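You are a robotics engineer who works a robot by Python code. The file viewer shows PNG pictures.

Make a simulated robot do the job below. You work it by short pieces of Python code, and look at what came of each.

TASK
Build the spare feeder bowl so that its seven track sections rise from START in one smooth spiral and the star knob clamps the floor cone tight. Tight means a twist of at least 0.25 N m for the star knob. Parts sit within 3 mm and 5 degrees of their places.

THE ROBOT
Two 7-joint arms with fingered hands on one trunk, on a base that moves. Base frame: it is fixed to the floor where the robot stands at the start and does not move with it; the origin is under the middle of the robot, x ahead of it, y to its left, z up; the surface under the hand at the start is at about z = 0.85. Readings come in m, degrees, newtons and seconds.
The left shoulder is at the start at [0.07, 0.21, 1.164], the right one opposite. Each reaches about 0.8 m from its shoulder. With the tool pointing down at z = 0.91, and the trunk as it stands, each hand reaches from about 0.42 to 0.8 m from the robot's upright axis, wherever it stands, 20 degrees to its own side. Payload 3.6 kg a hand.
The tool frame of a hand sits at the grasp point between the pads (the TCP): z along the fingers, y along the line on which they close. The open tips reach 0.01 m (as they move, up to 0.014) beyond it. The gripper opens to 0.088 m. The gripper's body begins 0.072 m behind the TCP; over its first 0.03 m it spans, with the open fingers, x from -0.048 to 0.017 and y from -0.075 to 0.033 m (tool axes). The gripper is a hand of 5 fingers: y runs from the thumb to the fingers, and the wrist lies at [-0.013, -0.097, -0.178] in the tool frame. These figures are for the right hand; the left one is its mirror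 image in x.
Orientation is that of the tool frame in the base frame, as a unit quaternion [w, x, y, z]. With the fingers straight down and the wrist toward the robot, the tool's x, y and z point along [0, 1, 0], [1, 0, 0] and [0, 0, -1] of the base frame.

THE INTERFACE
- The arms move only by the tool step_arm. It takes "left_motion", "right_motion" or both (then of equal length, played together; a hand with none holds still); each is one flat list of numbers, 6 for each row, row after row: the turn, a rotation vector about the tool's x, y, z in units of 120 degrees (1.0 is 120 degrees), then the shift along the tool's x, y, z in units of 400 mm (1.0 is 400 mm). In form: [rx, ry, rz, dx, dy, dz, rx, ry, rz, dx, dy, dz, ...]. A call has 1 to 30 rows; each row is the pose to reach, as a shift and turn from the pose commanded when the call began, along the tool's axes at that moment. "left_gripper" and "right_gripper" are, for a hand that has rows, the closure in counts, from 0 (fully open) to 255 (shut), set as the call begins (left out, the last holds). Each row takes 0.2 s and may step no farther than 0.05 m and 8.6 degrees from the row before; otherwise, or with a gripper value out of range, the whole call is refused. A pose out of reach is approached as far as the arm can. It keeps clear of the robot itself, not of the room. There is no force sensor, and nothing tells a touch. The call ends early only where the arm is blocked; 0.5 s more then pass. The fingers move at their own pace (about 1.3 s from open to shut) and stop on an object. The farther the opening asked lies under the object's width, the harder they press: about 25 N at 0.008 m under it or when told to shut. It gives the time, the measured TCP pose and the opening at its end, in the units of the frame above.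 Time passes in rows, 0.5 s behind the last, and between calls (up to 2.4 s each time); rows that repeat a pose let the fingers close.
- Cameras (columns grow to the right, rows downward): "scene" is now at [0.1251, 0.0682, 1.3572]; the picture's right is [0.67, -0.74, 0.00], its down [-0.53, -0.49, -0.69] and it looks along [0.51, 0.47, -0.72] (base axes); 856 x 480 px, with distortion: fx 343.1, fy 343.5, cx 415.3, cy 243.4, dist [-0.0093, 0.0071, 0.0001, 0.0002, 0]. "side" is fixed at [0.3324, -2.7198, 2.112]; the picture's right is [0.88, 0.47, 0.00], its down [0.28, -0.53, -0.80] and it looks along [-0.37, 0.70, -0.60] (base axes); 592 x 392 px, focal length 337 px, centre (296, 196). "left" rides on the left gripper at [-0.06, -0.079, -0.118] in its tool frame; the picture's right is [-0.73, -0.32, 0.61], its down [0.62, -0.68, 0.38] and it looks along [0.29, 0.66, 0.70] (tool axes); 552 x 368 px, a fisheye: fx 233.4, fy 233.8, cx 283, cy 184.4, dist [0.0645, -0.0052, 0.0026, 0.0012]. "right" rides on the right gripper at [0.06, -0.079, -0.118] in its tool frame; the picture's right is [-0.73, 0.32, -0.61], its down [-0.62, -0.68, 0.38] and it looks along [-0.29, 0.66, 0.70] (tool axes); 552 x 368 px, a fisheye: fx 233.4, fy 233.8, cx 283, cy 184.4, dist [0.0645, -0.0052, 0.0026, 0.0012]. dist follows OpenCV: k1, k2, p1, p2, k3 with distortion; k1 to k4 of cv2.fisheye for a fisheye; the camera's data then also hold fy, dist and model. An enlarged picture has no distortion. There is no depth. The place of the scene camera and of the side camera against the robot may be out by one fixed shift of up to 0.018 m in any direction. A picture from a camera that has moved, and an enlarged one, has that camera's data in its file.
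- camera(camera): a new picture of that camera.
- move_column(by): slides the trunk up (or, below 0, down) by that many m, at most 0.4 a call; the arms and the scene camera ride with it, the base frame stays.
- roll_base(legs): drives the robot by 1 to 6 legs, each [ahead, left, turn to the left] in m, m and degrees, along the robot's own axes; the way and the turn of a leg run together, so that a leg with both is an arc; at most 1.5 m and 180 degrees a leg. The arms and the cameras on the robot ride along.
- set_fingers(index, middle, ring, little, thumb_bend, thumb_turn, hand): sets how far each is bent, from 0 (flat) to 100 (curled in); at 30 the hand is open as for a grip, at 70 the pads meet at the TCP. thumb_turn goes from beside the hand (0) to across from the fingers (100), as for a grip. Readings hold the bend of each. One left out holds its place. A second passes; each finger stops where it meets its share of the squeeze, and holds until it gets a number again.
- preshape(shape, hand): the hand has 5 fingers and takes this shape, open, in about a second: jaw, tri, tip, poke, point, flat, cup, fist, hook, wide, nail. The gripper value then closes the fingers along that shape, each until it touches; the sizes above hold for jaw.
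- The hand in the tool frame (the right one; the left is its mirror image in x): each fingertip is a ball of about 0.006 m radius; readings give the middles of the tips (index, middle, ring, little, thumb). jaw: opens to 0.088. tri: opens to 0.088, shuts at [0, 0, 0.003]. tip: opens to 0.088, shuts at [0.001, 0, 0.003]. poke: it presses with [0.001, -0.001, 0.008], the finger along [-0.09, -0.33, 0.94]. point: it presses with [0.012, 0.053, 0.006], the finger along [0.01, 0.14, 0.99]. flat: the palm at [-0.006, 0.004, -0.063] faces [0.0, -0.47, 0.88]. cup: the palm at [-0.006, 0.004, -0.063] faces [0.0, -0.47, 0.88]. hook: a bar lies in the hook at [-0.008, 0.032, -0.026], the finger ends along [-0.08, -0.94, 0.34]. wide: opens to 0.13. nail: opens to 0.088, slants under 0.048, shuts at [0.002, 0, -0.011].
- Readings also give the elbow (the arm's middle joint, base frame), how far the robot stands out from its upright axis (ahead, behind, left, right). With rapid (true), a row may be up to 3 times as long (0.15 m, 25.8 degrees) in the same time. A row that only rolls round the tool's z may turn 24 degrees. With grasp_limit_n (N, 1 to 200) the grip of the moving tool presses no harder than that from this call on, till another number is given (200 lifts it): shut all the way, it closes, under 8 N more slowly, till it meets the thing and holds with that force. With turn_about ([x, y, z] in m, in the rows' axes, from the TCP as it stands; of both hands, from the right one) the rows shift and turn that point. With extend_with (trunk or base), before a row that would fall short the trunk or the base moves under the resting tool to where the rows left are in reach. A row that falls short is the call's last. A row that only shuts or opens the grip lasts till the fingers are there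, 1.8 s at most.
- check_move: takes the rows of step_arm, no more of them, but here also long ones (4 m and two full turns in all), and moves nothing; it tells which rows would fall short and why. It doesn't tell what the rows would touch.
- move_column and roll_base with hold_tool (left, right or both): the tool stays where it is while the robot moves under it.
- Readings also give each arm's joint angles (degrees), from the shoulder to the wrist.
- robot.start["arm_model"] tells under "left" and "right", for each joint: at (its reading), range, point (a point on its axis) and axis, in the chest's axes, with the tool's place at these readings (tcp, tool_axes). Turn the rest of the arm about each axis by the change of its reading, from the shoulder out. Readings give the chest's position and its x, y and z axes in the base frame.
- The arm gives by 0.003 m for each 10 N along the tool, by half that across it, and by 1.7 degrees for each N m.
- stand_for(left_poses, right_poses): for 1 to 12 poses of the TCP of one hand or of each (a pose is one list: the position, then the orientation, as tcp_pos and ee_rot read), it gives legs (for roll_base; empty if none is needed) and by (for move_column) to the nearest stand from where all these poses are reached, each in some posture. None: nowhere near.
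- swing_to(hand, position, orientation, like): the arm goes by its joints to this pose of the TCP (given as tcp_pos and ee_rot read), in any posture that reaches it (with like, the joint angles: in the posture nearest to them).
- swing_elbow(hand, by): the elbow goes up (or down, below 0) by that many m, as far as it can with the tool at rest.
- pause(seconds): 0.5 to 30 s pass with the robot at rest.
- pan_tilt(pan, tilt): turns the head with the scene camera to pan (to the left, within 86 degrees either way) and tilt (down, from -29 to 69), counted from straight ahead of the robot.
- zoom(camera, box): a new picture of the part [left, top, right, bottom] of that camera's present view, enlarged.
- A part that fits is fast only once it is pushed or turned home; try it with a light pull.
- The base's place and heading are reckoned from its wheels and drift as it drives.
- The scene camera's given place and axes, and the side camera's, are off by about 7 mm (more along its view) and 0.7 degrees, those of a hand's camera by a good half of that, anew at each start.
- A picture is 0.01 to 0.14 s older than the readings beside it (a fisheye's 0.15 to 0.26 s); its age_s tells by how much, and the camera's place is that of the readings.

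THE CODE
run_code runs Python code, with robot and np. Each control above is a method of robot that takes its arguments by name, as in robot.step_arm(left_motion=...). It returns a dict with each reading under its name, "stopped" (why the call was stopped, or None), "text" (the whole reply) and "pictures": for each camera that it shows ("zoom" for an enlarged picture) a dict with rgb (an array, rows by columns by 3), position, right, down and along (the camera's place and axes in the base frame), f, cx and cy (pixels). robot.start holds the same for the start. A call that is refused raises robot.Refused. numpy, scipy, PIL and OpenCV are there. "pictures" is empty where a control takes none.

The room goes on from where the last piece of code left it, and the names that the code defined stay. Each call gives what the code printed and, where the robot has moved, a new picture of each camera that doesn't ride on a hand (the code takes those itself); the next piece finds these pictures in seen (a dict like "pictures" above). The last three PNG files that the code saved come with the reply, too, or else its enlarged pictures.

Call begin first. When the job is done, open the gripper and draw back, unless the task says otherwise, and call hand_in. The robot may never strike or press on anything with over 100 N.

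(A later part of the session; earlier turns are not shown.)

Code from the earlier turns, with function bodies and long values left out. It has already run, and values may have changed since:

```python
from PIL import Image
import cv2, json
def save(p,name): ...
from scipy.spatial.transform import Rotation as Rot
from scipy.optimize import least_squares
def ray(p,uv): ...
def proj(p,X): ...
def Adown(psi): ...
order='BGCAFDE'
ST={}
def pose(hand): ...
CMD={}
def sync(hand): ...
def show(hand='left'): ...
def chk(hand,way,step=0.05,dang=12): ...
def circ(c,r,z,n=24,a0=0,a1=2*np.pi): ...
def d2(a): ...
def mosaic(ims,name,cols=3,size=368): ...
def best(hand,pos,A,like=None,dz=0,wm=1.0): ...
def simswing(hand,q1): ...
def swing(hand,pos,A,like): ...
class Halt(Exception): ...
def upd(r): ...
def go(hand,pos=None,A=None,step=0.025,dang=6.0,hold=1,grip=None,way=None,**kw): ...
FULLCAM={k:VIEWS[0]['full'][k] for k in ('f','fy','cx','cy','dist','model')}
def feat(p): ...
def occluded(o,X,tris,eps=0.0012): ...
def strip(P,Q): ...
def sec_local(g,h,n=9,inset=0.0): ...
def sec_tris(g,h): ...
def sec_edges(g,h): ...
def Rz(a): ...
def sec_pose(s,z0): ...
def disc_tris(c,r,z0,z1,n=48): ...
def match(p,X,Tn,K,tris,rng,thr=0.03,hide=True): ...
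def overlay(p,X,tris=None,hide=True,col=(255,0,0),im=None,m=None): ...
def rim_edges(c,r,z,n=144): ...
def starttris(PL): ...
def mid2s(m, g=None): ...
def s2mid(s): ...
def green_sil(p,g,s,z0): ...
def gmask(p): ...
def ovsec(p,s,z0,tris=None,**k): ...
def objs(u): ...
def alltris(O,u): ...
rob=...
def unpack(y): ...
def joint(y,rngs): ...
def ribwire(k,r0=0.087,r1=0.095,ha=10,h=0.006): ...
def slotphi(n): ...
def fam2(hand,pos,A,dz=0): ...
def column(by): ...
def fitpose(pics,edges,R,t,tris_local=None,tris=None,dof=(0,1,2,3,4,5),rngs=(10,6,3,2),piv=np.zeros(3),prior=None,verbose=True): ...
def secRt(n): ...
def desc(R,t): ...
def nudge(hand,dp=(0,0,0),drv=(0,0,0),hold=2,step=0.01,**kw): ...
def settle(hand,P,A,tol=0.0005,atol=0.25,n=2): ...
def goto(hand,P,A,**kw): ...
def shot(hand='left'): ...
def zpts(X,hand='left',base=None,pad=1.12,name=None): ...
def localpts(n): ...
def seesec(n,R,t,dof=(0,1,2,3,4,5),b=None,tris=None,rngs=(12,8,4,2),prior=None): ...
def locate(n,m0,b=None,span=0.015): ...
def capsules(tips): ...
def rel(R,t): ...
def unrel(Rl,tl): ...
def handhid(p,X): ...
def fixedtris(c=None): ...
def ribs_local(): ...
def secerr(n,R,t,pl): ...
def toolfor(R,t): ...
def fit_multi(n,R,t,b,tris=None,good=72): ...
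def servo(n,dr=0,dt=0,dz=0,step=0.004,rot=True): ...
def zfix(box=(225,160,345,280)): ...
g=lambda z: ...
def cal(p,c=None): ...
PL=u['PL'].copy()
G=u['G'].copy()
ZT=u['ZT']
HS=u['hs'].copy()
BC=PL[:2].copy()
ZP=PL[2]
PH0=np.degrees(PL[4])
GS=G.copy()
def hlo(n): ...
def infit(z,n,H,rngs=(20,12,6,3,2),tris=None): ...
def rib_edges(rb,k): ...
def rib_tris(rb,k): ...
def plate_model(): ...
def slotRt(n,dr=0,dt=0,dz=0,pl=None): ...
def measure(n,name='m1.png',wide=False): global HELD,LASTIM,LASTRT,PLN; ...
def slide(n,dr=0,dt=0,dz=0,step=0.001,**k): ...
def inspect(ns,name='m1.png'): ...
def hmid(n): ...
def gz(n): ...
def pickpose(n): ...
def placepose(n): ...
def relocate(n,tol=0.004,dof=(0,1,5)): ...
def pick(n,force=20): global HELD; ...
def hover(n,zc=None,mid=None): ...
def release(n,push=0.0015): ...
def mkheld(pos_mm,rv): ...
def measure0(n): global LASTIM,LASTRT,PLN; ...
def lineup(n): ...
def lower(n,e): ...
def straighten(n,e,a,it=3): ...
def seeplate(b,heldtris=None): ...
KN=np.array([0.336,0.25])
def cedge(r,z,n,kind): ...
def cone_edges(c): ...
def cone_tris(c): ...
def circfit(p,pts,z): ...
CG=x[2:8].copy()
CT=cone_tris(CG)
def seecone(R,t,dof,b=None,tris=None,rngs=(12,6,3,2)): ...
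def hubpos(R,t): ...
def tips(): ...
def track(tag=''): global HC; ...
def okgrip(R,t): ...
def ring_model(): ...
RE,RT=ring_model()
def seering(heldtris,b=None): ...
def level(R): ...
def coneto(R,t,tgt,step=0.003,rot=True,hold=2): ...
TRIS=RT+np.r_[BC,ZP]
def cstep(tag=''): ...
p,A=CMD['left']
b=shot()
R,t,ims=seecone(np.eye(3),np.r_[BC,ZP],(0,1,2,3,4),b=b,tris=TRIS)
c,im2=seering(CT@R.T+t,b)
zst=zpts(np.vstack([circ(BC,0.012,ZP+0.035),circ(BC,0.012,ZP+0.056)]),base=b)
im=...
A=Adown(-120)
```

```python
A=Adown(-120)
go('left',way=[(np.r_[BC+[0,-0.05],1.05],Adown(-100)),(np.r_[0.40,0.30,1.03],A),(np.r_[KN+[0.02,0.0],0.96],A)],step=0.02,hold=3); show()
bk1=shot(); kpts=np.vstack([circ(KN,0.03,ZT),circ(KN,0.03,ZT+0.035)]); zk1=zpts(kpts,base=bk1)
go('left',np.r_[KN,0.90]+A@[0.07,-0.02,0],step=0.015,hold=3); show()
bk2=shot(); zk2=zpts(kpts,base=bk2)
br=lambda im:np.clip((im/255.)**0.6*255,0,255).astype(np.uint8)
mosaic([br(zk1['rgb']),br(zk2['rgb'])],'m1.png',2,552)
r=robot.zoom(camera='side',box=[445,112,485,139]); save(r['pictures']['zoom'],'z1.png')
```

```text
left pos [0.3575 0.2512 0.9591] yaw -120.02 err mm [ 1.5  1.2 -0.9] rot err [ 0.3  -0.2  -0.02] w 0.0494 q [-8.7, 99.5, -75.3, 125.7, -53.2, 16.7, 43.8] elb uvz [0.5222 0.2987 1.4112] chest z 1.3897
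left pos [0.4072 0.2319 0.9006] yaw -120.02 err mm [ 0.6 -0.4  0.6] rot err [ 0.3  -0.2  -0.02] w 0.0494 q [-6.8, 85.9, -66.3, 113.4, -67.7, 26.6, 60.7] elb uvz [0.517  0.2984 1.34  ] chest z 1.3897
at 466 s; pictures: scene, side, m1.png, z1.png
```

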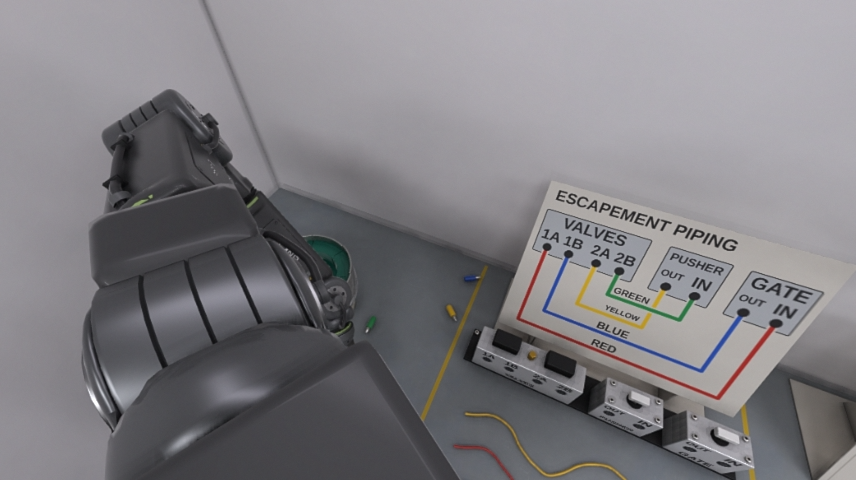

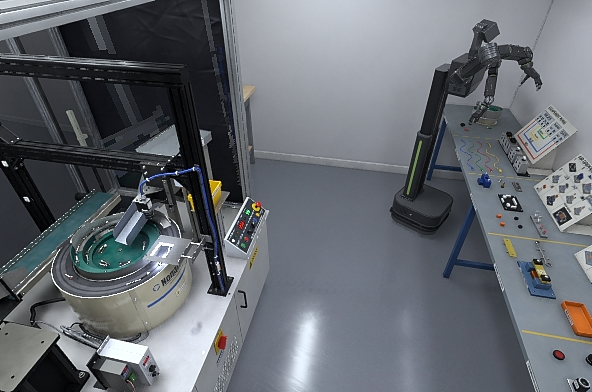

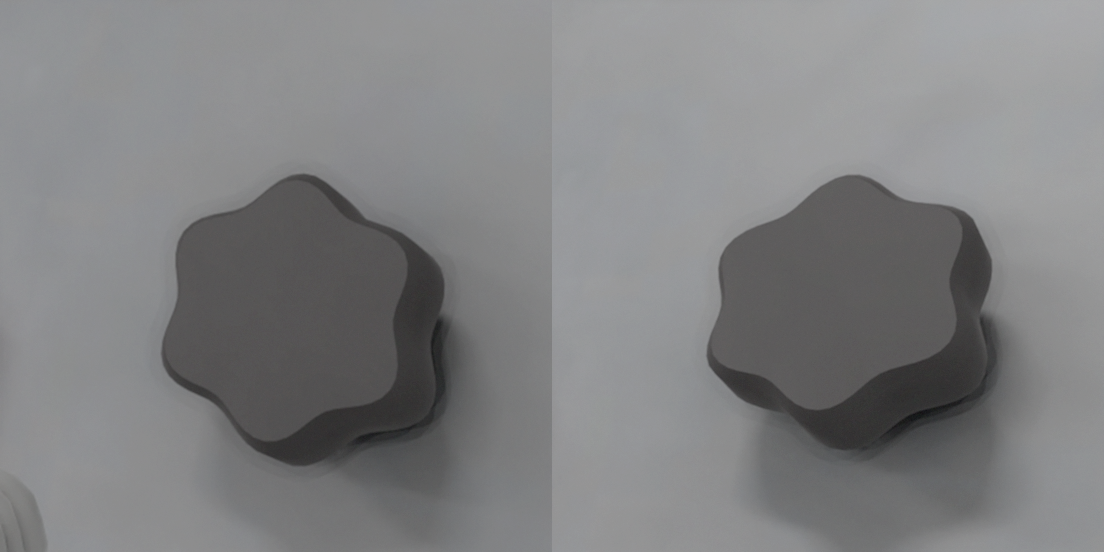

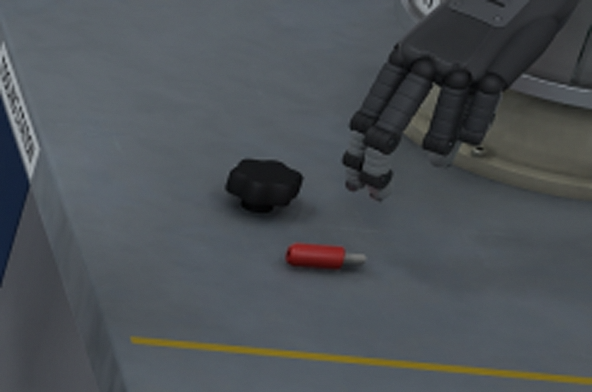

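```python
t1=[(298,181),(402,245),(385,392),(265,441),(166,358),(184,234)]; t2=[(302,176),(403,218),(393,341),(262,409),(159,352),(176,243)]
def tri(ps,uvs):
    Am=np.zeros((3,3)); bb=np.zeros(3)
    for p,uv in zip(ps,uvs):
        q=cal(p); d=ray(q,uv)[0]; M=np.eye(3)-np.outer(d,d); Am+=M; bb+=M@q['position']
    return np.linalg.solve(Am,bb)
X=np.array([tri([zk1,zk2],[a_,b_]) for a_,b_ in zip(t1,t2)]); c=X.mean(0); print(c,c[2]-ZT,np.linalg.norm(X[:,:2]-c[:2],axis=1),np.degrees(np.arctan2(*(X[:,:2]-c[:2]).T[::-1])))
def kloop(r0,a,z,n=96,end=False):
    th=np.linspace(0,2*np.pi,n+1 if end else n,endpoint=end); r=r0+a*np.cos(6*th); dr=-6*a*np.sin(6*th)
    P=np.c_[r*np.cos(th),r*np.sin(th),np.full(len(th),z)]; T=np.c_[dr*np.cos(th)-r*np.sin(th),dr*np.sin(th)+r*np.cos(th),np.zeros(len(th))]
    return P,T/np.linalg.norm(T,axis=1,keepdims=True),np.zeros(len(th),int)
# knob frame: origin at the middle of the top face
def knob_edges(k):
    r0,a,s,c1,h1,s2=k; E=[kloop(r0,a,0),kloop(r0*s,a*s,-c1),kloop(r0*s2,a*s2,-h1)]
    return tuple(np.concatenate([e[i] for e in E]) for i in range(3))
def knob_tris(k):
    r0,a,s,c1,h1,s2=k; L=[kloop(r0*f,a*f,z,72,True)[0] for f,z in((1e-4,0),(1,0),(s,-c1),(s2,-h1),(1e-4,-h1))]
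    return np.concatenate([strip(L[i],L[i+1]) for i in range(4)])
th0=np.arctan2(*(X[0,:2]-c[:2])[::-1]); x=np.r_[c,th0,0.018,0.0017,0,0,0]
for p in(zk1,zk2): p['usegreen']=False
for rng in(8,5,3,2):
    def W(x,k): return x[:3]+(x[6:] if k else 0)
    E=kloop(x[4],x[5],0); M=[match(p,E[0]@Rz(x[3]).T+W(x,k),E[1]@Rz(x[3]).T,E[2],None,rng) for k,p in enumerate((zk1,zk2))]
    def rs(x):
        E=kloop(x[4],x[5],0); return np.concatenate([((proj(cal(p),E[0][idx]@Rz(x[3]).T+W(x,k))-uv)*nr).sum(1)*w for k,(p,(idx,uv,nr,w)) in enumerate(zip((zk1,zk2),M))])
    x=least_squares(lambda x:np.r_[rob(rs(x),1),x[6:]/0.0001],x,x_scale=0.001).x
print(x,np.degrees(x[3]),np.median(np.abs(rs(x)))); KX=x.copy()
KG=np.array([x[4],x[5],1.06,0.002,0.012,1.06])
mosaic([br(overlay(p,knob_edges(KG)[0]@Rz(x[3]).T+W(x,k),knob_tris(KG)@Rz(x[3]).T+W(x,k))) for k,p in enumerate((zk1,zk2))],'m1.png',2,600)
```

```text
[0.3397 0.2568 0.8692] 0.02608389165202951 [0.0178 0.0181 0.0184 0.0183 0.0181 0.018 ] [-164.2943  145.9228   77.4957   18.907   -39.3749 -100.1773]
[ 0.3397  0.257   0.869  -2.8045  0.017   0.0015  0.     -0.0002  0.0001] -160.68704562859176 0.5723025199817018
at 466 s; pictures: m1.png
```

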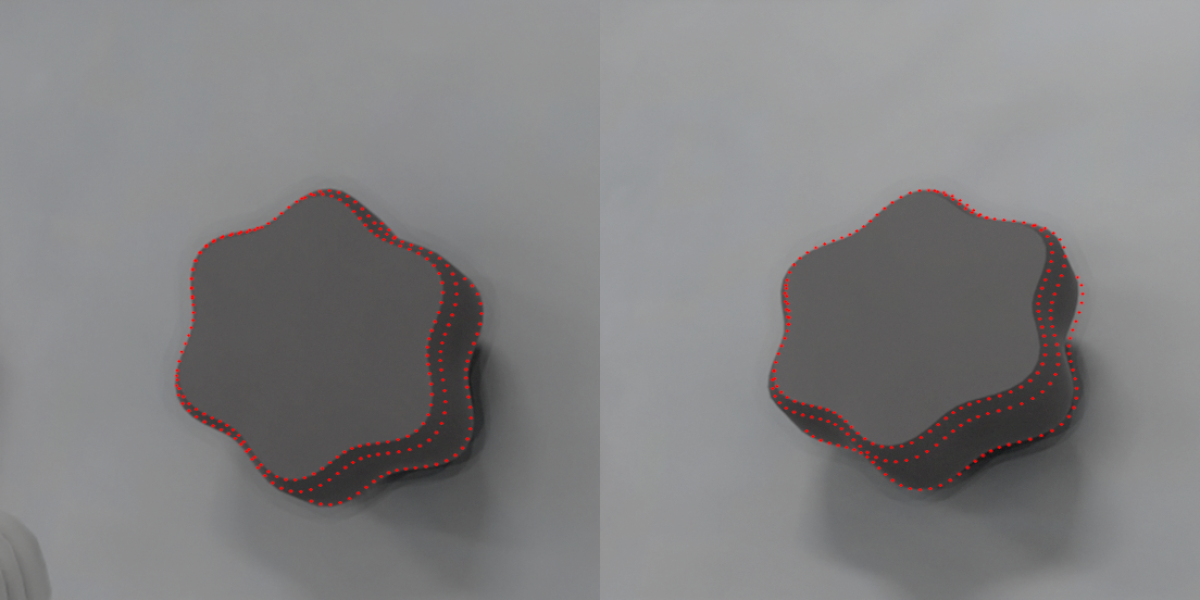

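```python
b=shot(); T,Am=b['tool']; tp=np.array(ST['left_fingertips'])[[0,1,4]]; print(tp)
ims=[]
for sel in([0,1],[2]):
    Xw=tp[sel]@Am.T+T; z=zpts(np.vstack([Xw+d for d in np.r_[np.eye(3),-np.eye(3)]*0.014]),base=b); im=br(z['rgb']).copy(); q=cal(z)
    for dz,col in((0,(255,0,0)),(0.0045,(0,255,255))):
        for X in Xw+Am@[0,0,dz]:
            d=X-q['position']; d/=np.linalg.norm(d); e1=np.cross(d,[0,0,1.]); e1/=np.linalg.norm(e1); e2=np.cross(d,e1); a=np.linspace(0,2*np.pi,40)
            for u,v in proj(q,X+0.006*(np.outer(np.cos(a),e1)+np.outer(np.sin(a),e2))): cv2.circle(im,(int(u),int(v)),1,col,-1)
    ims.append(im)
mosaic(ims,'m1.png',2,552)
A=Adown(-70.7); KN=KX[:2].copy()
r=chk('left',[(np.r_[KN,0.93],A),(np.r_[KN,0.87],A),(np.r_[KN,1.0],A),(np.r_[0.38,0.31,1.04],A),(np.r_[BC,1.04],Adown(-20)),(np.r_[BC,1.0],Adown(20))],step=0.05,dang=10)
```

```text
[[-0.007   0.0313  0.0039]
 [ 0.0086  0.0313  0.0033]
 [ 0.0001 -0.0326  0.0016]]
every row is in reach
left fingertips at the last pose, as now bent (base frame): [[0.52, 0.459, 0.997], [0.515, 0.474, 0.997], [0.476, 0.473, 1.048], [0.472, 0.482, 1.053], [0.459, 0.445, 0.999]]
at 466 s; pictures: scene, side, m1.png
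```

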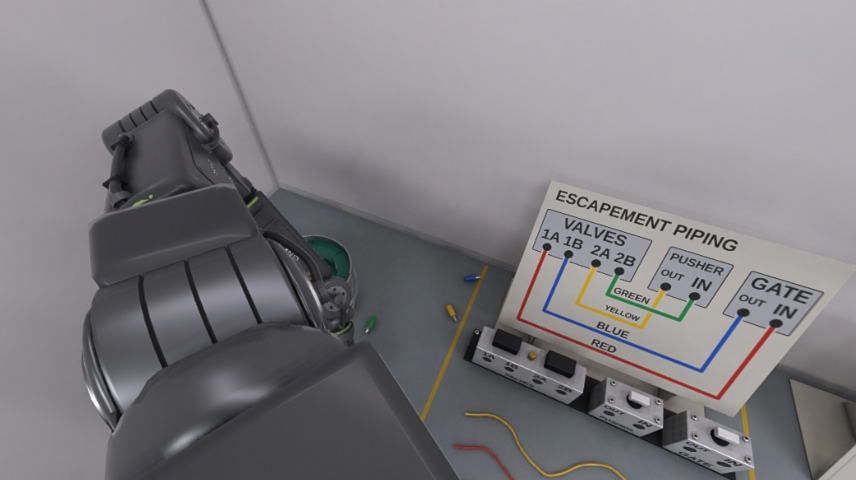

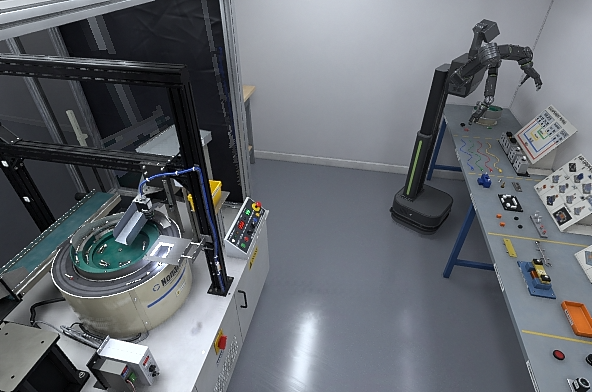

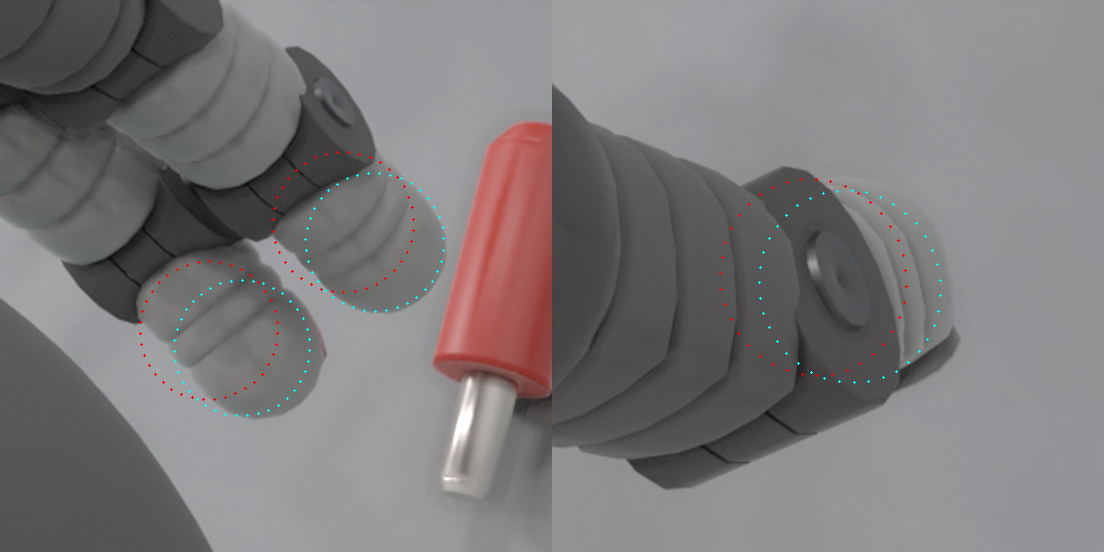

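```python
STUD=np.r_[BC+[0.0004,0.0001],ZP+0.0505]
for psi in(30,45,60,75):
  for P in([0.56,0.06,1.06],[0.60,0.08,1.08],[0.55,0.02,1.1]):
    P=np.array(P); A=Adown(psi); fake=dict(FULLCAM); fake.update(hand='right',tool=(P,A)); q=cal(fake); d=STUD-q['position']
    bq=best('right',P,A)
    print(psi,P,np.round(proj(q,STUD)[0]),'dist %.2f elev %.0f'%(np.linalg.norm(d),np.degrees(np.arcsin(-d[2]/np.linalg.norm(d)))),None if bq is None else (np.round(bq[0]),round(bq[1]),np.round(bq[2],2)))
show('right')
```

```text
30 [0.56 0.06 1.06] [77. -2.] dist 0.44 elev 29 (array([  85.,  -10., -115.,  109.,   36.,  -67.,   95.]), 13, array([ 0.45, -0.41,  1.35]))
30 [0.6  0.08 1.08] [48. 18.] dist 0.43 elev 33 (array([  81.,  -10., -108.,  100.,   40.,  -67.,   82.]), 13, array([ 0.45, -0.41,  1.33]))
30 [0.55 0.02 1.1 ] [80.  7.] dist 0.49 elev 31 (array([  99.,   -6., -117.,  120.,   41.,  -64.,  103.]), 17, array([ 0.44, -0.43,  1.42]))
45 [0.56 0.06 1.06] [143.  -0.] dist 0.46 elev 27 (array([  78.,   -3., -109.,  109.,   36.,  -61.,   72.]), 20, array([ 0.43, -0.44,  1.31]))
45 [0.6  0.08 1.08] [115.  11.] dist 0.45 elev 31 (array([  76.,   -5., -102.,  100.,   42.,  -60.,   60.]), 18, array([ 0.43, -0.43,  1.31]))
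45 [0.55 0.02 1.1 ] [144.  10.] dist 0.52 elev 29 (array([  93.,    1., -114.,  120.,   40.,  -56.,   82.]), 24, array([ 0.43, -0.46,  1.39]))
60 [0.56 0.06 1.06] [200.  14.] dist 0.48 elev 26 (array([  72.,    2., -103.,  107.,   42.,  -55.,   46.]), 25, array([ 0.41, -0.46,  1.28]))
60 [0.6  0.08 1.08] [173.  19.] dist 0.47 elev 29 (array([  75.,   -3., -101.,   98.,   51.,  -51.,   40.]), 20, array([ 0.43, -0.44,  1.31]))
60 [0.55 0.02 1.1 ] [199.  24.] dist 0.54 elev 28 (array([  97.,    2., -117.,  118.,   45.,  -41.,   67.]), 25, array([ 0.43, -0.47,  1.41]))
75 [0.56 0.06 1.06] [249.  37.] dist 0.50 elev 25 (array([  76.,    2., -105.,  104.,   57.,  -44.,   25.]), 25, array([ 0.42, -0.46,  1.3 ]))
75 [0.6  0.08 1.08] [224.  37.] dist 0.50 elev 28 (array([  76.,   -2., -101.,   94.,   66.,  -45.,   15.]), 21, array([ 0.43, -0.44,  1.31]))
75 [0.55 0.02 1.1 ] [247.  47.] dist 0.56 elev 27 (array([  96.,    4., -116.,  114.,   59.,  -32.,   40.]), 27, array([ 0.42, -0.48,  1.41]))
right pos [ 0.6331 -0.2435  1.3858] yaw -13.07 err mm [0.2 0.9 0.3] rot err [0. 0. 0.] w 0.0878 q [145.1, 36.8, -116.0, 121.2, 95.1, -70.0, 80.2] elb uvz [ 0.2109 -0.5487  1.5962] chest z 1.3897
at 466 s; pictures: none, as the robot has not moved
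```

```python
A=Adown(-70.7); go('left',way=[(np.r_[0.39,0.24,0.94],Adown(-110)),(np.r_[KN,0.93],A)],step=0.015,hold=2,grip=85); show()
AR=Adown(58); AR=Rot.from_rotvec(np.r_[d2(0),0]*np.radians(14)).as_matrix()@AR; PR=np.array([0.58,0.07,1.09]); print(AR[:,2],best('right',PR,AR))
sync('right'); way=[(np.array([0.58,-0.08,1.22]),Adown(15)),(PR,AR)]; r=chk('right',way)
if 'every row is in reach' in r:
    go('right',way=way,step=0.025,hold=3); show('right')
    br_=shot('right'); save(br_,'right.png'); zr=zpts(np.vstack([circ(BC,0.12,ZP),circ(BC,0.12,ZP+0.08)]),hand='right',base=br_,name='z1.png')
```

```text
left pos [0.3397 0.2575 0.9312] yaw -71.00 err mm [0.  0.5 1.2] rot err [ 0.28 -0.3  -0.3 ] w 0.0602 q [27.1, 94.0, -128.4, 119.1, 70.9, 28.5, -51.1] elb uvz [0.5    0.3105 1.3783] chest z 1.3897
[ 0.      0.2419 -0.9703] (array([  86.2682,    2.3926, -114.609 ,  108.5511,   30.3897,  -32.2699,   73.888 ]), np.float64(25.392571241663944), array([ 0.424 , -0.4697,  1.3565]))
every row is in reach
right fingertips at the last pose, as now bent (base frame): [[0.602, 0.113, 1.099], [0.614, 0.107, 1.096], [0.626, 0.099, 1.097], [0.636, 0.087, 1.111], [0.553, 0.029, 1.078]]
right pos [0.5802 0.0696 1.0903] yaw 57.27 err mm [ 0.2 -0.4  0.3] rot err [0.11 0.01 0.06] w 0.0878 q [92.2, -0.1, -119.7, 109.3, 24.1, -29.1, 86.1] elb uvz [ 0.4301 -0.4625  1.3845] chest z 1.3887
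at 474 s; pictures: scene, side, right.png, z1.png
```

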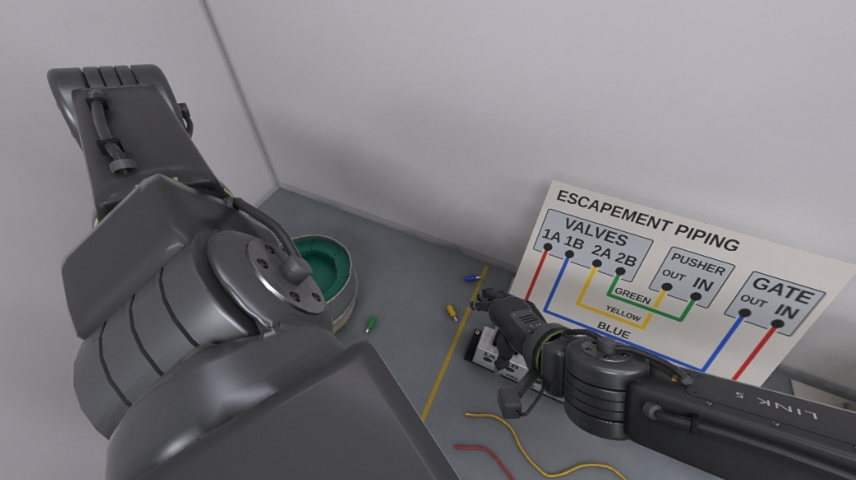

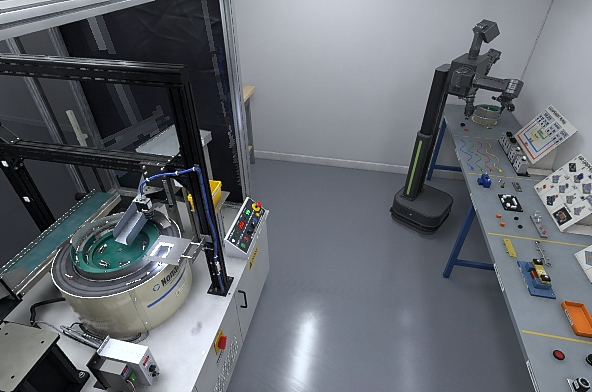

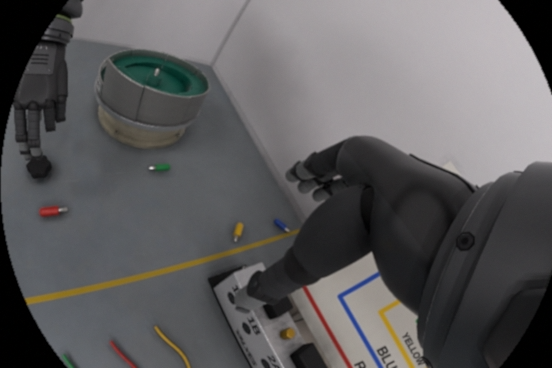

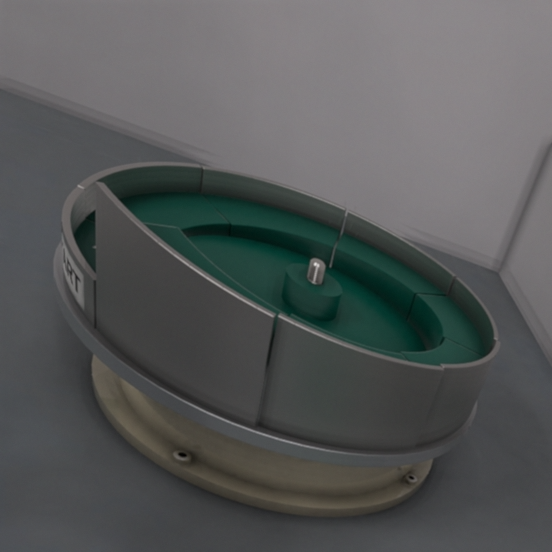

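```python
b=shot(); zk3=zpts(kpts,base=b); zk3['usegreen']=False; pics=[zk1,zk2,zk3]
def knob_edges(k,cam=None):
    r0,a,s,c1,h1,s2=k; E=[kloop(r0,a,0),kloop(r0*s,a*s,-c1),kloop(r0*s2,a*s2,-h1)]
    return tuple(np.concatenate([e[i] for e in E]) for i in range(3))
def kmatch(p,k,R,t,rng,tris=None):
    """top loop on the near side; silhouette points of the side loops"""
    E=knob_edges(k); X=E[0]@R.T+t; Tn=E[1]@R.T; q=cal(p); T=knob_tris(k)@R.T+t
    uv=proj(q,T.reshape(-1,3)).reshape(-1,3,2); S=4; H,W_=p['rgb'].shape[:2]; M=np.zeros((H*2,W_*2),np.uint8)
    for u in np.clip(uv*2+0.5,-3000,3000): cv2.fillConvexPoly(M,np.round(u).astype(np.int32),1)
    D=cv2.distanceTransform(M,cv2.DIST_L2,3)/2; u=np.clip(np.round(proj(q,X)*2+0.5).astype(int),0,[W_*2-1,H*2-1]); d=D[u[:,1],u[:,0]]
    top=np.arange(len(X))<96; keep=np.where((d<1.0)|(top&(d>max(7,rng+2))))[0]
    idx,uv,nr,w=match(p,X[keep],Tn[keep],E[2][keep],tris,rng); return keep[idx],uv,nr,w
x=np.r_[KX[:4],0.0166,0.0015,1.11,0.002,0.012,1.06,np.zeros(6)]
def W(x,k): return x[:3]+(x[10+3*(k-1):13+3*(k-1)] if k else 0)
for rng in(16,10,5,3,2):
    M=[kmatch(p,x[4:10],Rz(x[3]),W(x,k),rng) for k,p in enumerate(pics)]
    def rs(x):
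        E=knob_edges(x[4:10]); return np.concatenate([((proj(cal(p),E[0][idx]@Rz(x[3]).T+W(x,k))-uv)*nr).sum(1)*w for k,(p,(idx,uv,nr,w)) in enumerate(zip(pics,M))])
    x=least_squares(lambda x:np.r_[rob(rs(x),max(1,rng/4)),x[10:]/0.0002,(x[6]-1.11)/0.01,(x[7]-0.002)/0.0005,(x[9]-1.06)/0.01],x,x_scale=0.001).x
print(x,np.degrees(x[3]),np.median(np.abs(rs(x)))); KG=x[4:10].copy(); KX=x.copy()
mosaic([br(overlay(p,knob_edges(KG)[0][M[k][0]]@Rz(x[3]).T+W(x,k))) for k,p in enumerate(pics)],'m1.png',3,450)
```

```text
[ 0.3395  0.2554  0.8653 -2.8006  0.0171  0.0015  1.0862  0.0021  0.0124  1.0724 -0.001  -0.0008  0.0004 -0.0004 -0.0007  0.0003] -160.4642164557662 0.17136841184383872
at 474 s; pictures: m1.png
```

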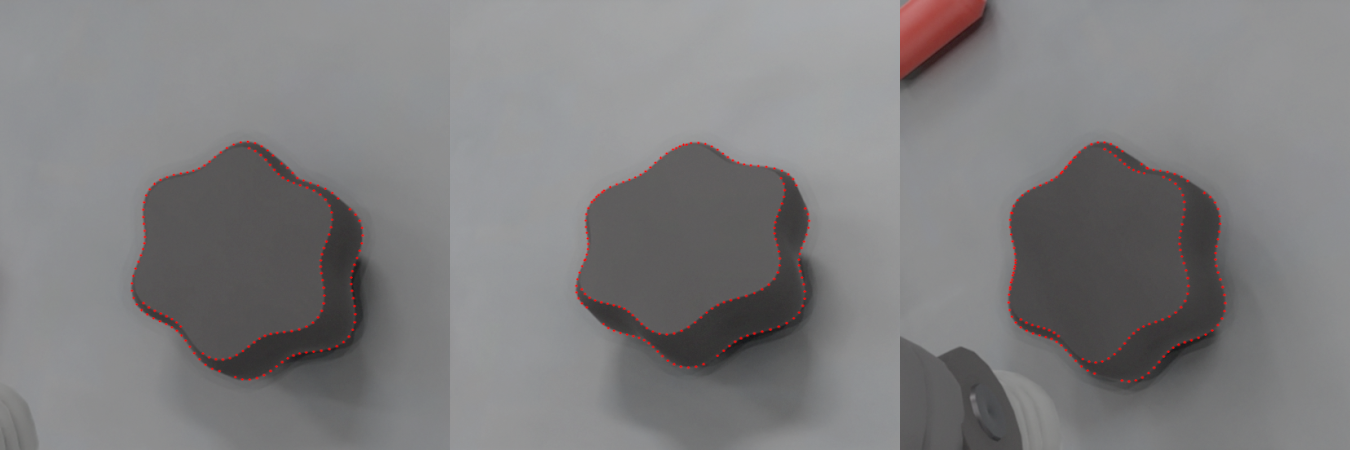

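```python
def seeknob(R,t,dof=(0,1,2,5),b=None,rngs=(14,8,4,2),prior=(0.002,0.002,0.001,0.03,0.03,0.15),verbose=True):
    b=b or shot(); z=zpts(np.vstack([circ((0,0),0.026,0.002),circ((0,0),0.026,-0.02)])@R.T+t,base=b,pad=1.05); z['usegreen']=False
    dof=list(dof); x=np.zeros(len(dof)); E=knob_edges(KG); R0,t0=R,t; pr=np.array(prior)[dof]
    def mk(x):
        d=np.zeros(6); d[dof]=x; return R0@Rot.from_rotvec(d[3:]).as_matrix(),t0+R0@d[:3]
    q=cal(z)
    for rng in rngs:
        R,t=mk(x); idx,uv,nr,w=kmatch(z,KG,R,t,rng)
        def rs(x): R,t=mk(x); return ((proj(q,E[0][idx]@R.T+t)-uv)*nr).sum(1)*w
        x=least_squares(lambda x:np.r_[rob(rs(x),max(1,rng/4))*0.5,x/pr],x,x_scale=0.001).x
    R,t=mk(x); T,Am=pose('left')
    if verbose: print('knob top',t,'yaw %.1f'%np.degrees(np.arctan2(R[1,0],R[0,0])),'tilt',np.round(np.degrees(R[:2,2]),1),'in hand',np.round(Am.T@(t-T)*1000,1),'n',len(idx),'med %.2f'%np.median(np.abs(rs(x))))
    return R,t,br(overlay(z,E[0][idx]@R.T+t))
def rlook(X,r=0.03,name=None):
    z=zpts(np.vstack([X+d for d in np.r_[np.eye(3),-np.eye(3)]*r]),hand='right',name=name); return z
Rk,tk=Rz(KX[3]),KX[:3]+[-0.0005,-0.0005,0.0005]; A=Adown(np.degrees(KX[3])+90)
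goto('left',np.r_[tk[:2],0.895],A,step=0.01); Rk,tk,im=seeknob(Rk,tk)
assert np.linalg.norm(tk[:2]-KX[:2])<0.004
go('left',np.r_[tk[:2],0.868]+A@[0,0.0015,0],A,step=0.006,hold=3); show(); Rk,tk,im=seeknob(Rk,tk)
zr=rlook(tk-[0,0,0.005],0.04); mosaic([im,br(zr['rgb'])],'m1.png',2,552)
```

```text
knob top [0.3388 0.2546 0.8649] yaw -160.5 tilt [0. 0.] in hand [-0.7  0.3 30.2] n 137 med 0.22
left pos [0.3405 0.2548 0.868 ] yaw -70.66 err mm [1.2 1.6 0. ] rot err [ 0.15 -0.21 -0.2 ] w 0.0602 q [19.2, 80.5, -123.2, 107.0, 78.0, 34.2, -52.1] elb uvz [0.5166 0.2942 1.3143] chest z 1.3894
knob top [0.3397 0.2558 0.8651] yaw -160.5 tilt [0. 0.] in hand [-0.4 -1.2  2.9] n 74 med 0.40
at 477 s; pictures: scene, side, m1.png
```

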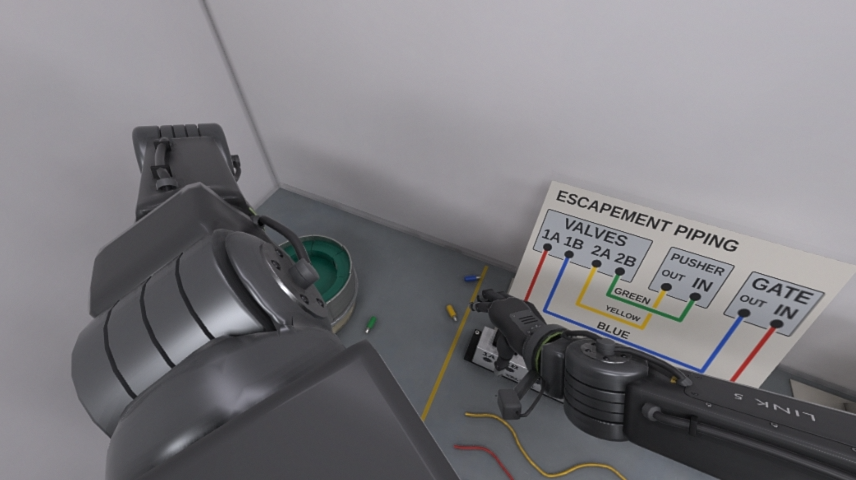

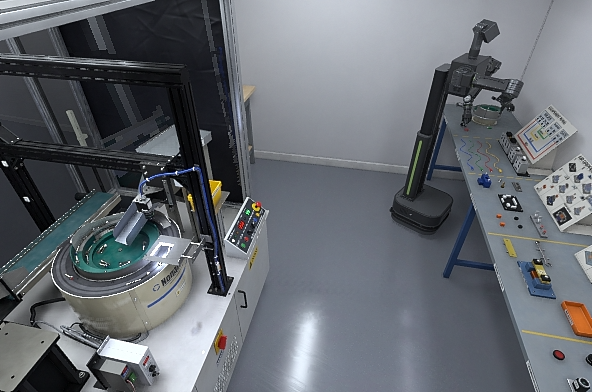

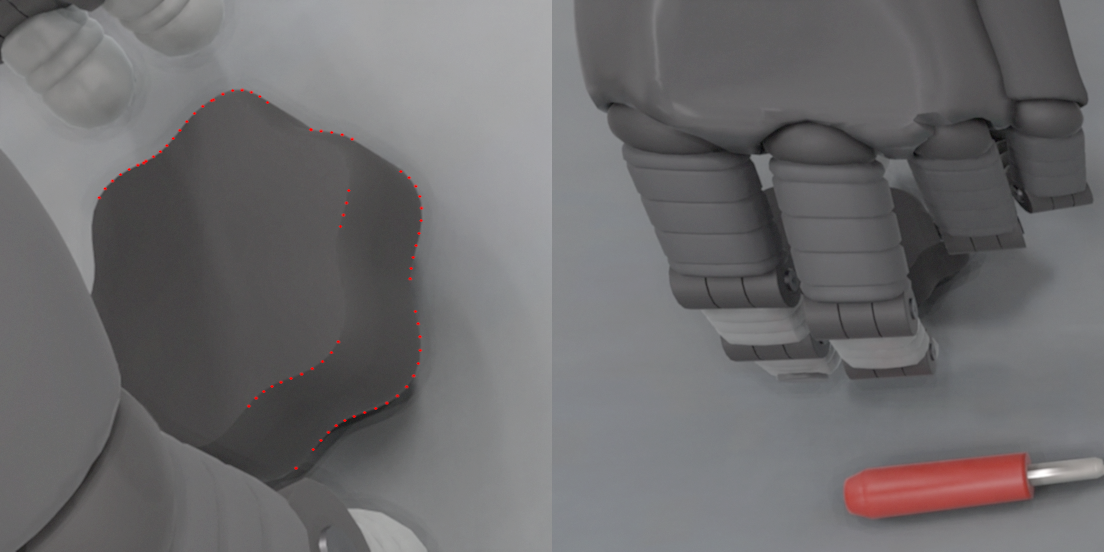

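```python
nudge('left',[0,0,-0.0018],step=0.002)
for c_ in(140,155,172):
    go('left',grip=c_,hold=3); print(c_,'%.4f'%(0.088*(1-c_/255)),ST['left_grip_width'],ST['left_bend'],[tips()[i] for i in(0,1,4)])
Rk,tk,im0=seeknob(Rk,tk); HK=rel(Rk,tk)
nudge('left',[0,0,0.008],step=0.002); Rk,tk,im=seeknob(*unrel(*HK),dof=range(6)); HK=rel(Rk,tk)
upd(robot.pause(seconds=3)); Rk,tk,im=seeknob(*unrel(*HK),dof=range(6)); HK=rel(Rk,tk); print(ST['left_grip_width'])
mosaic([im0,im],'m1.png',2,552)
```

```text
140 0.0397 0.0396 [52.0, 52.0, 95.0, 96.0, 52.0, 100.0] [[-7.3, 26.8, 4.6], [7.5, 25.3, 3.0], [-0.2, -27.0, 2.5]]
155 0.0345 0.0341 [54.0, 54.0, 97.0, 99.0, 55.0, 100.0] [[-7.7, 23.6, 3.0], [6.8, 22.8, 2.3], [0.4, -24.4, 3.0]]
172 0.0286 0.0314 [55.0, 56.0, 100.0, 100.0, 56.0, 100.0] [[-6.9, 22.1, 4.0], [8.4, 22.3, 2.8], [-0.2, -22.5, 3.0]]
knob top [0.3395 0.2531 0.8658] yaw -158.1 tilt [0. 0.] in hand [-0.8  1.   0.8] n 50 med 0.24
knob top [0.3391 0.2543 0.8741] yaw -157.8 tilt [ 0.6 -0.5] in hand [-0.8  1.   0.6] n 55 med 0.17
knob top [0.3391 0.2544 0.8741] yaw -157.8 tilt [ 0.7 -0.5] in hand [-0.8  0.9  0.6] n 55 med 0.22
0.0317
at 487 s; pictures: scene, side, m1.png
```

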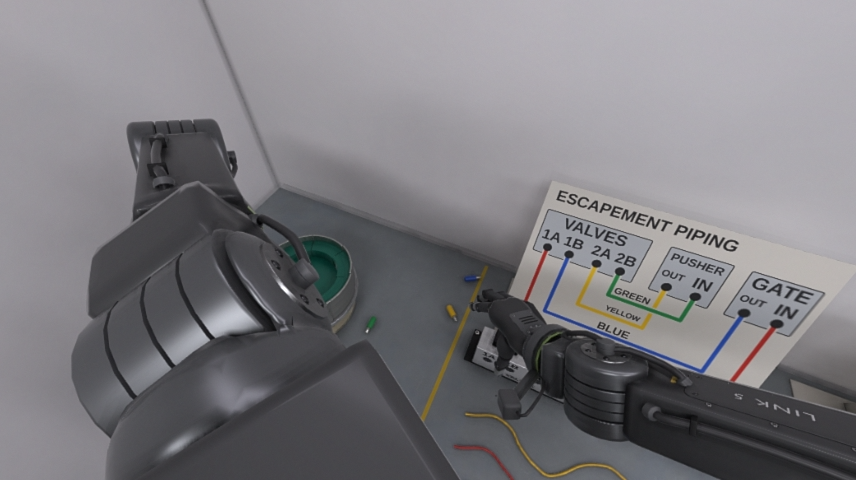

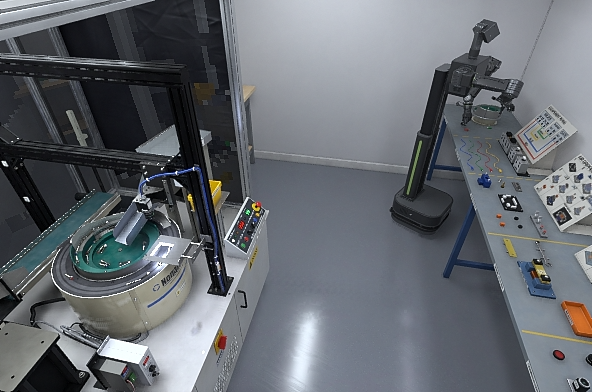

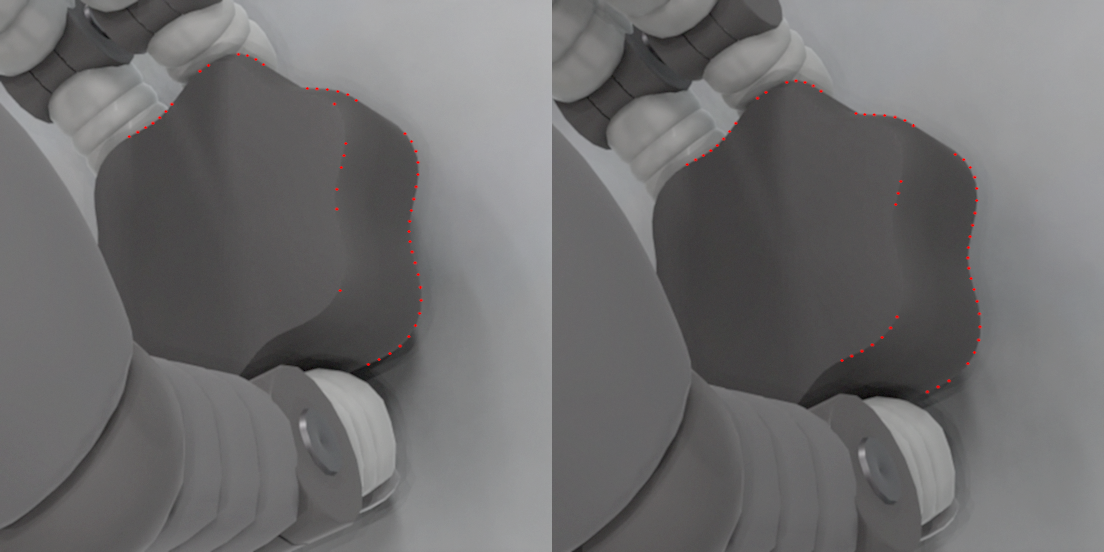

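```python
p,A=CMD['left']; PS=np.r_[STUD[:2],STUD[2]+0.023+0.015]
way=[(np.r_[p[:2],1.0],A),(np.r_[0.37,0.30,1.04],A),(np.r_[BC,1.04],Adown(-20)),(PS,Adown(20))]
r=chk('left',way,step=0.04,dang=10); assert 'every row is in reach' in r
go('left',way=way,step=0.015,dang=5,hold=3); show()
Rk,tk,im=seeknob(*unrel(*HK),dof=range(6)); HK=rel(Rk,tk)
P0=np.r_[STUD[:2],STUD[2]+0.018]
r=chk('left',[(P0,Adown(20))]+[(P0,Adown(a_)) for a_ in(-40,-100,-160,-220,-250)],step=0.05,dang=10)
zr=rlook(STUD+[0,0,0.012],0.035); mosaic([im,br(zr['rgb'])],'m1.png',2,552)
```

```text
every row is in reach
left fingertips at the last pose, as now bent (base frame): [[0.513, 0.457, 1.002], [0.507, 0.471, 1.002], [0.478, 0.474, 1.06], [0.475, 0.483, 1.064], [0.467, 0.448, 1.001]]
left pos [0.4888 0.4548 1.0048] yaw 20.04 err mm [ 0.4 -0.1  1.6] rot err [ 0.35 -0.1   0.04] w 0.0317 q [13.9, 112.4, -101.4, 116.7, 127.1, 37.3, -10.3] elb uvz [0.4819 0.3065 1.4783] chest z 1.3894
knob top [0.4903 0.4538 1.004 ] yaw -66.8 tilt [ 0.1 -1.3] in hand [-1.5  1.   0.8] n 66 med 0.23
left hand would fall short: row 13, 14, 15, 16, 17, 18 (row 13: joint 1, 5 at its end (1 is at the shoulder); short by 0.002 m and 128.0 degrees; another posture of the arm reaches the last pose; with extend_with the robot looks for a place from which the rows are in reach)
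left fingertips at the last pose, as now bent (base frame): [[0.489, 0.48, 0.982], [0.474, 0.474, 0.982], [0.471, 0.445, 1.039], [0.461, 0.441, 1.043], [0.497, 0.434, 0.981]]
at 495 s; pictures: scene, side, m1.png
```

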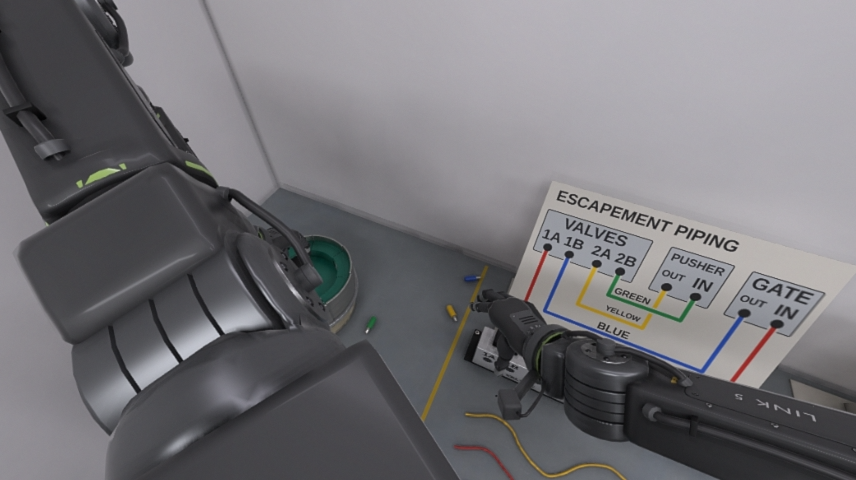

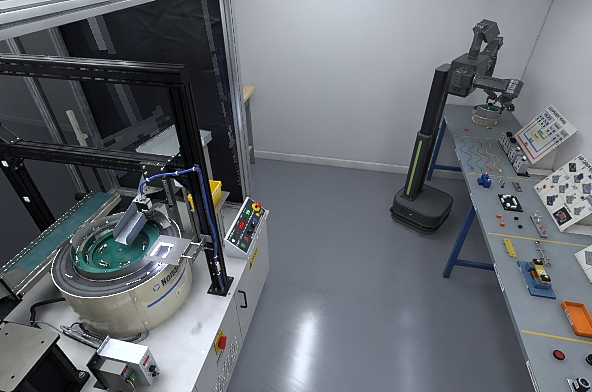

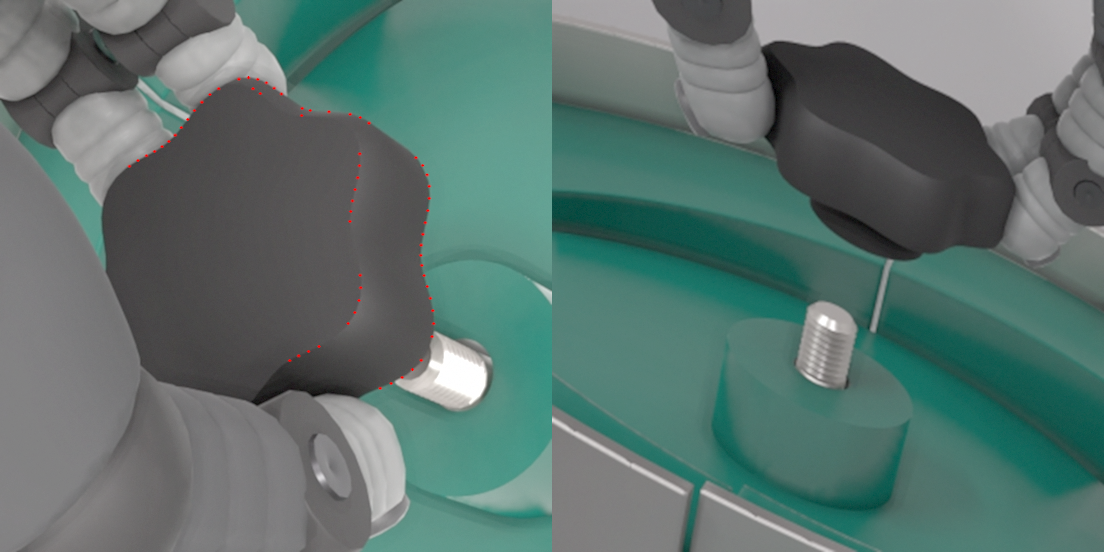

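```python
def chkturn(deg,dz=0.0):
    n=int(np.ceil(abs(deg)/12)); rows=[]
    for i in range(1,n+1): rows+=[0,0,deg*i/n/120,0,0,dz*i/n/0.4]
    print(robot.check_move(left_motion=rows)['text'].split('\n')[0])
chkturn(270,0.022)
brr=shot('right'); rp=[zpts(np.vstack([circ(BC,0.12,ZP-0.01),circ(BC,0.12,ZP+0.08)]),hand='right',base=brr,pad=1.0),zpts(np.vstack([circ(BC,0.03,ZP+0.02),circ(BC,0.03,ZP+0.06)]),hand='right',base=brr)]
c0=np.r_[BC,ZP]
def full_model():
    E=[rim_edges((0,0),PL[3],0,160)]
    for g,h,ph in [(GS,HS[0],PH0)]+[(G,hlo(m),slotphi(m)) for m in order]:
        R=Rz(np.radians(ph)); X,Tn,K=sec_edges(g,h); k=np.arange(23,23*6); E.append((X[k]@R.T,Tn[k]@R.T,K[k]))
    E+=[cedge(CG[2],CG[3],96,2),cedge(CG[2],CG[4],96,2),cedge(0.003,0.0505,24,0)]
    return tuple(np.concatenate([e[i] for e in E]) for i in range(3)),np.concatenate([RT,CT,disc_tris((0,0),0.0038,0.038,0.0495,16)])
FE,FT=full_model()
# first put the stud on its picture place
z=rp[1]; print(proj(cal(z),STUD)); Image.fromarray(br(overlay(z,FE[0]+c0,FT+c0))).save('z2.png'); Image.fromarray(br(overlay(rp[0],FE[0]+c0,FT+c0))).save('z1.png')
```

```text
every row is in reach
[[288.1896 228.0609]]
at 495 s; pictures: scene, side, z2.png, z1.png
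```

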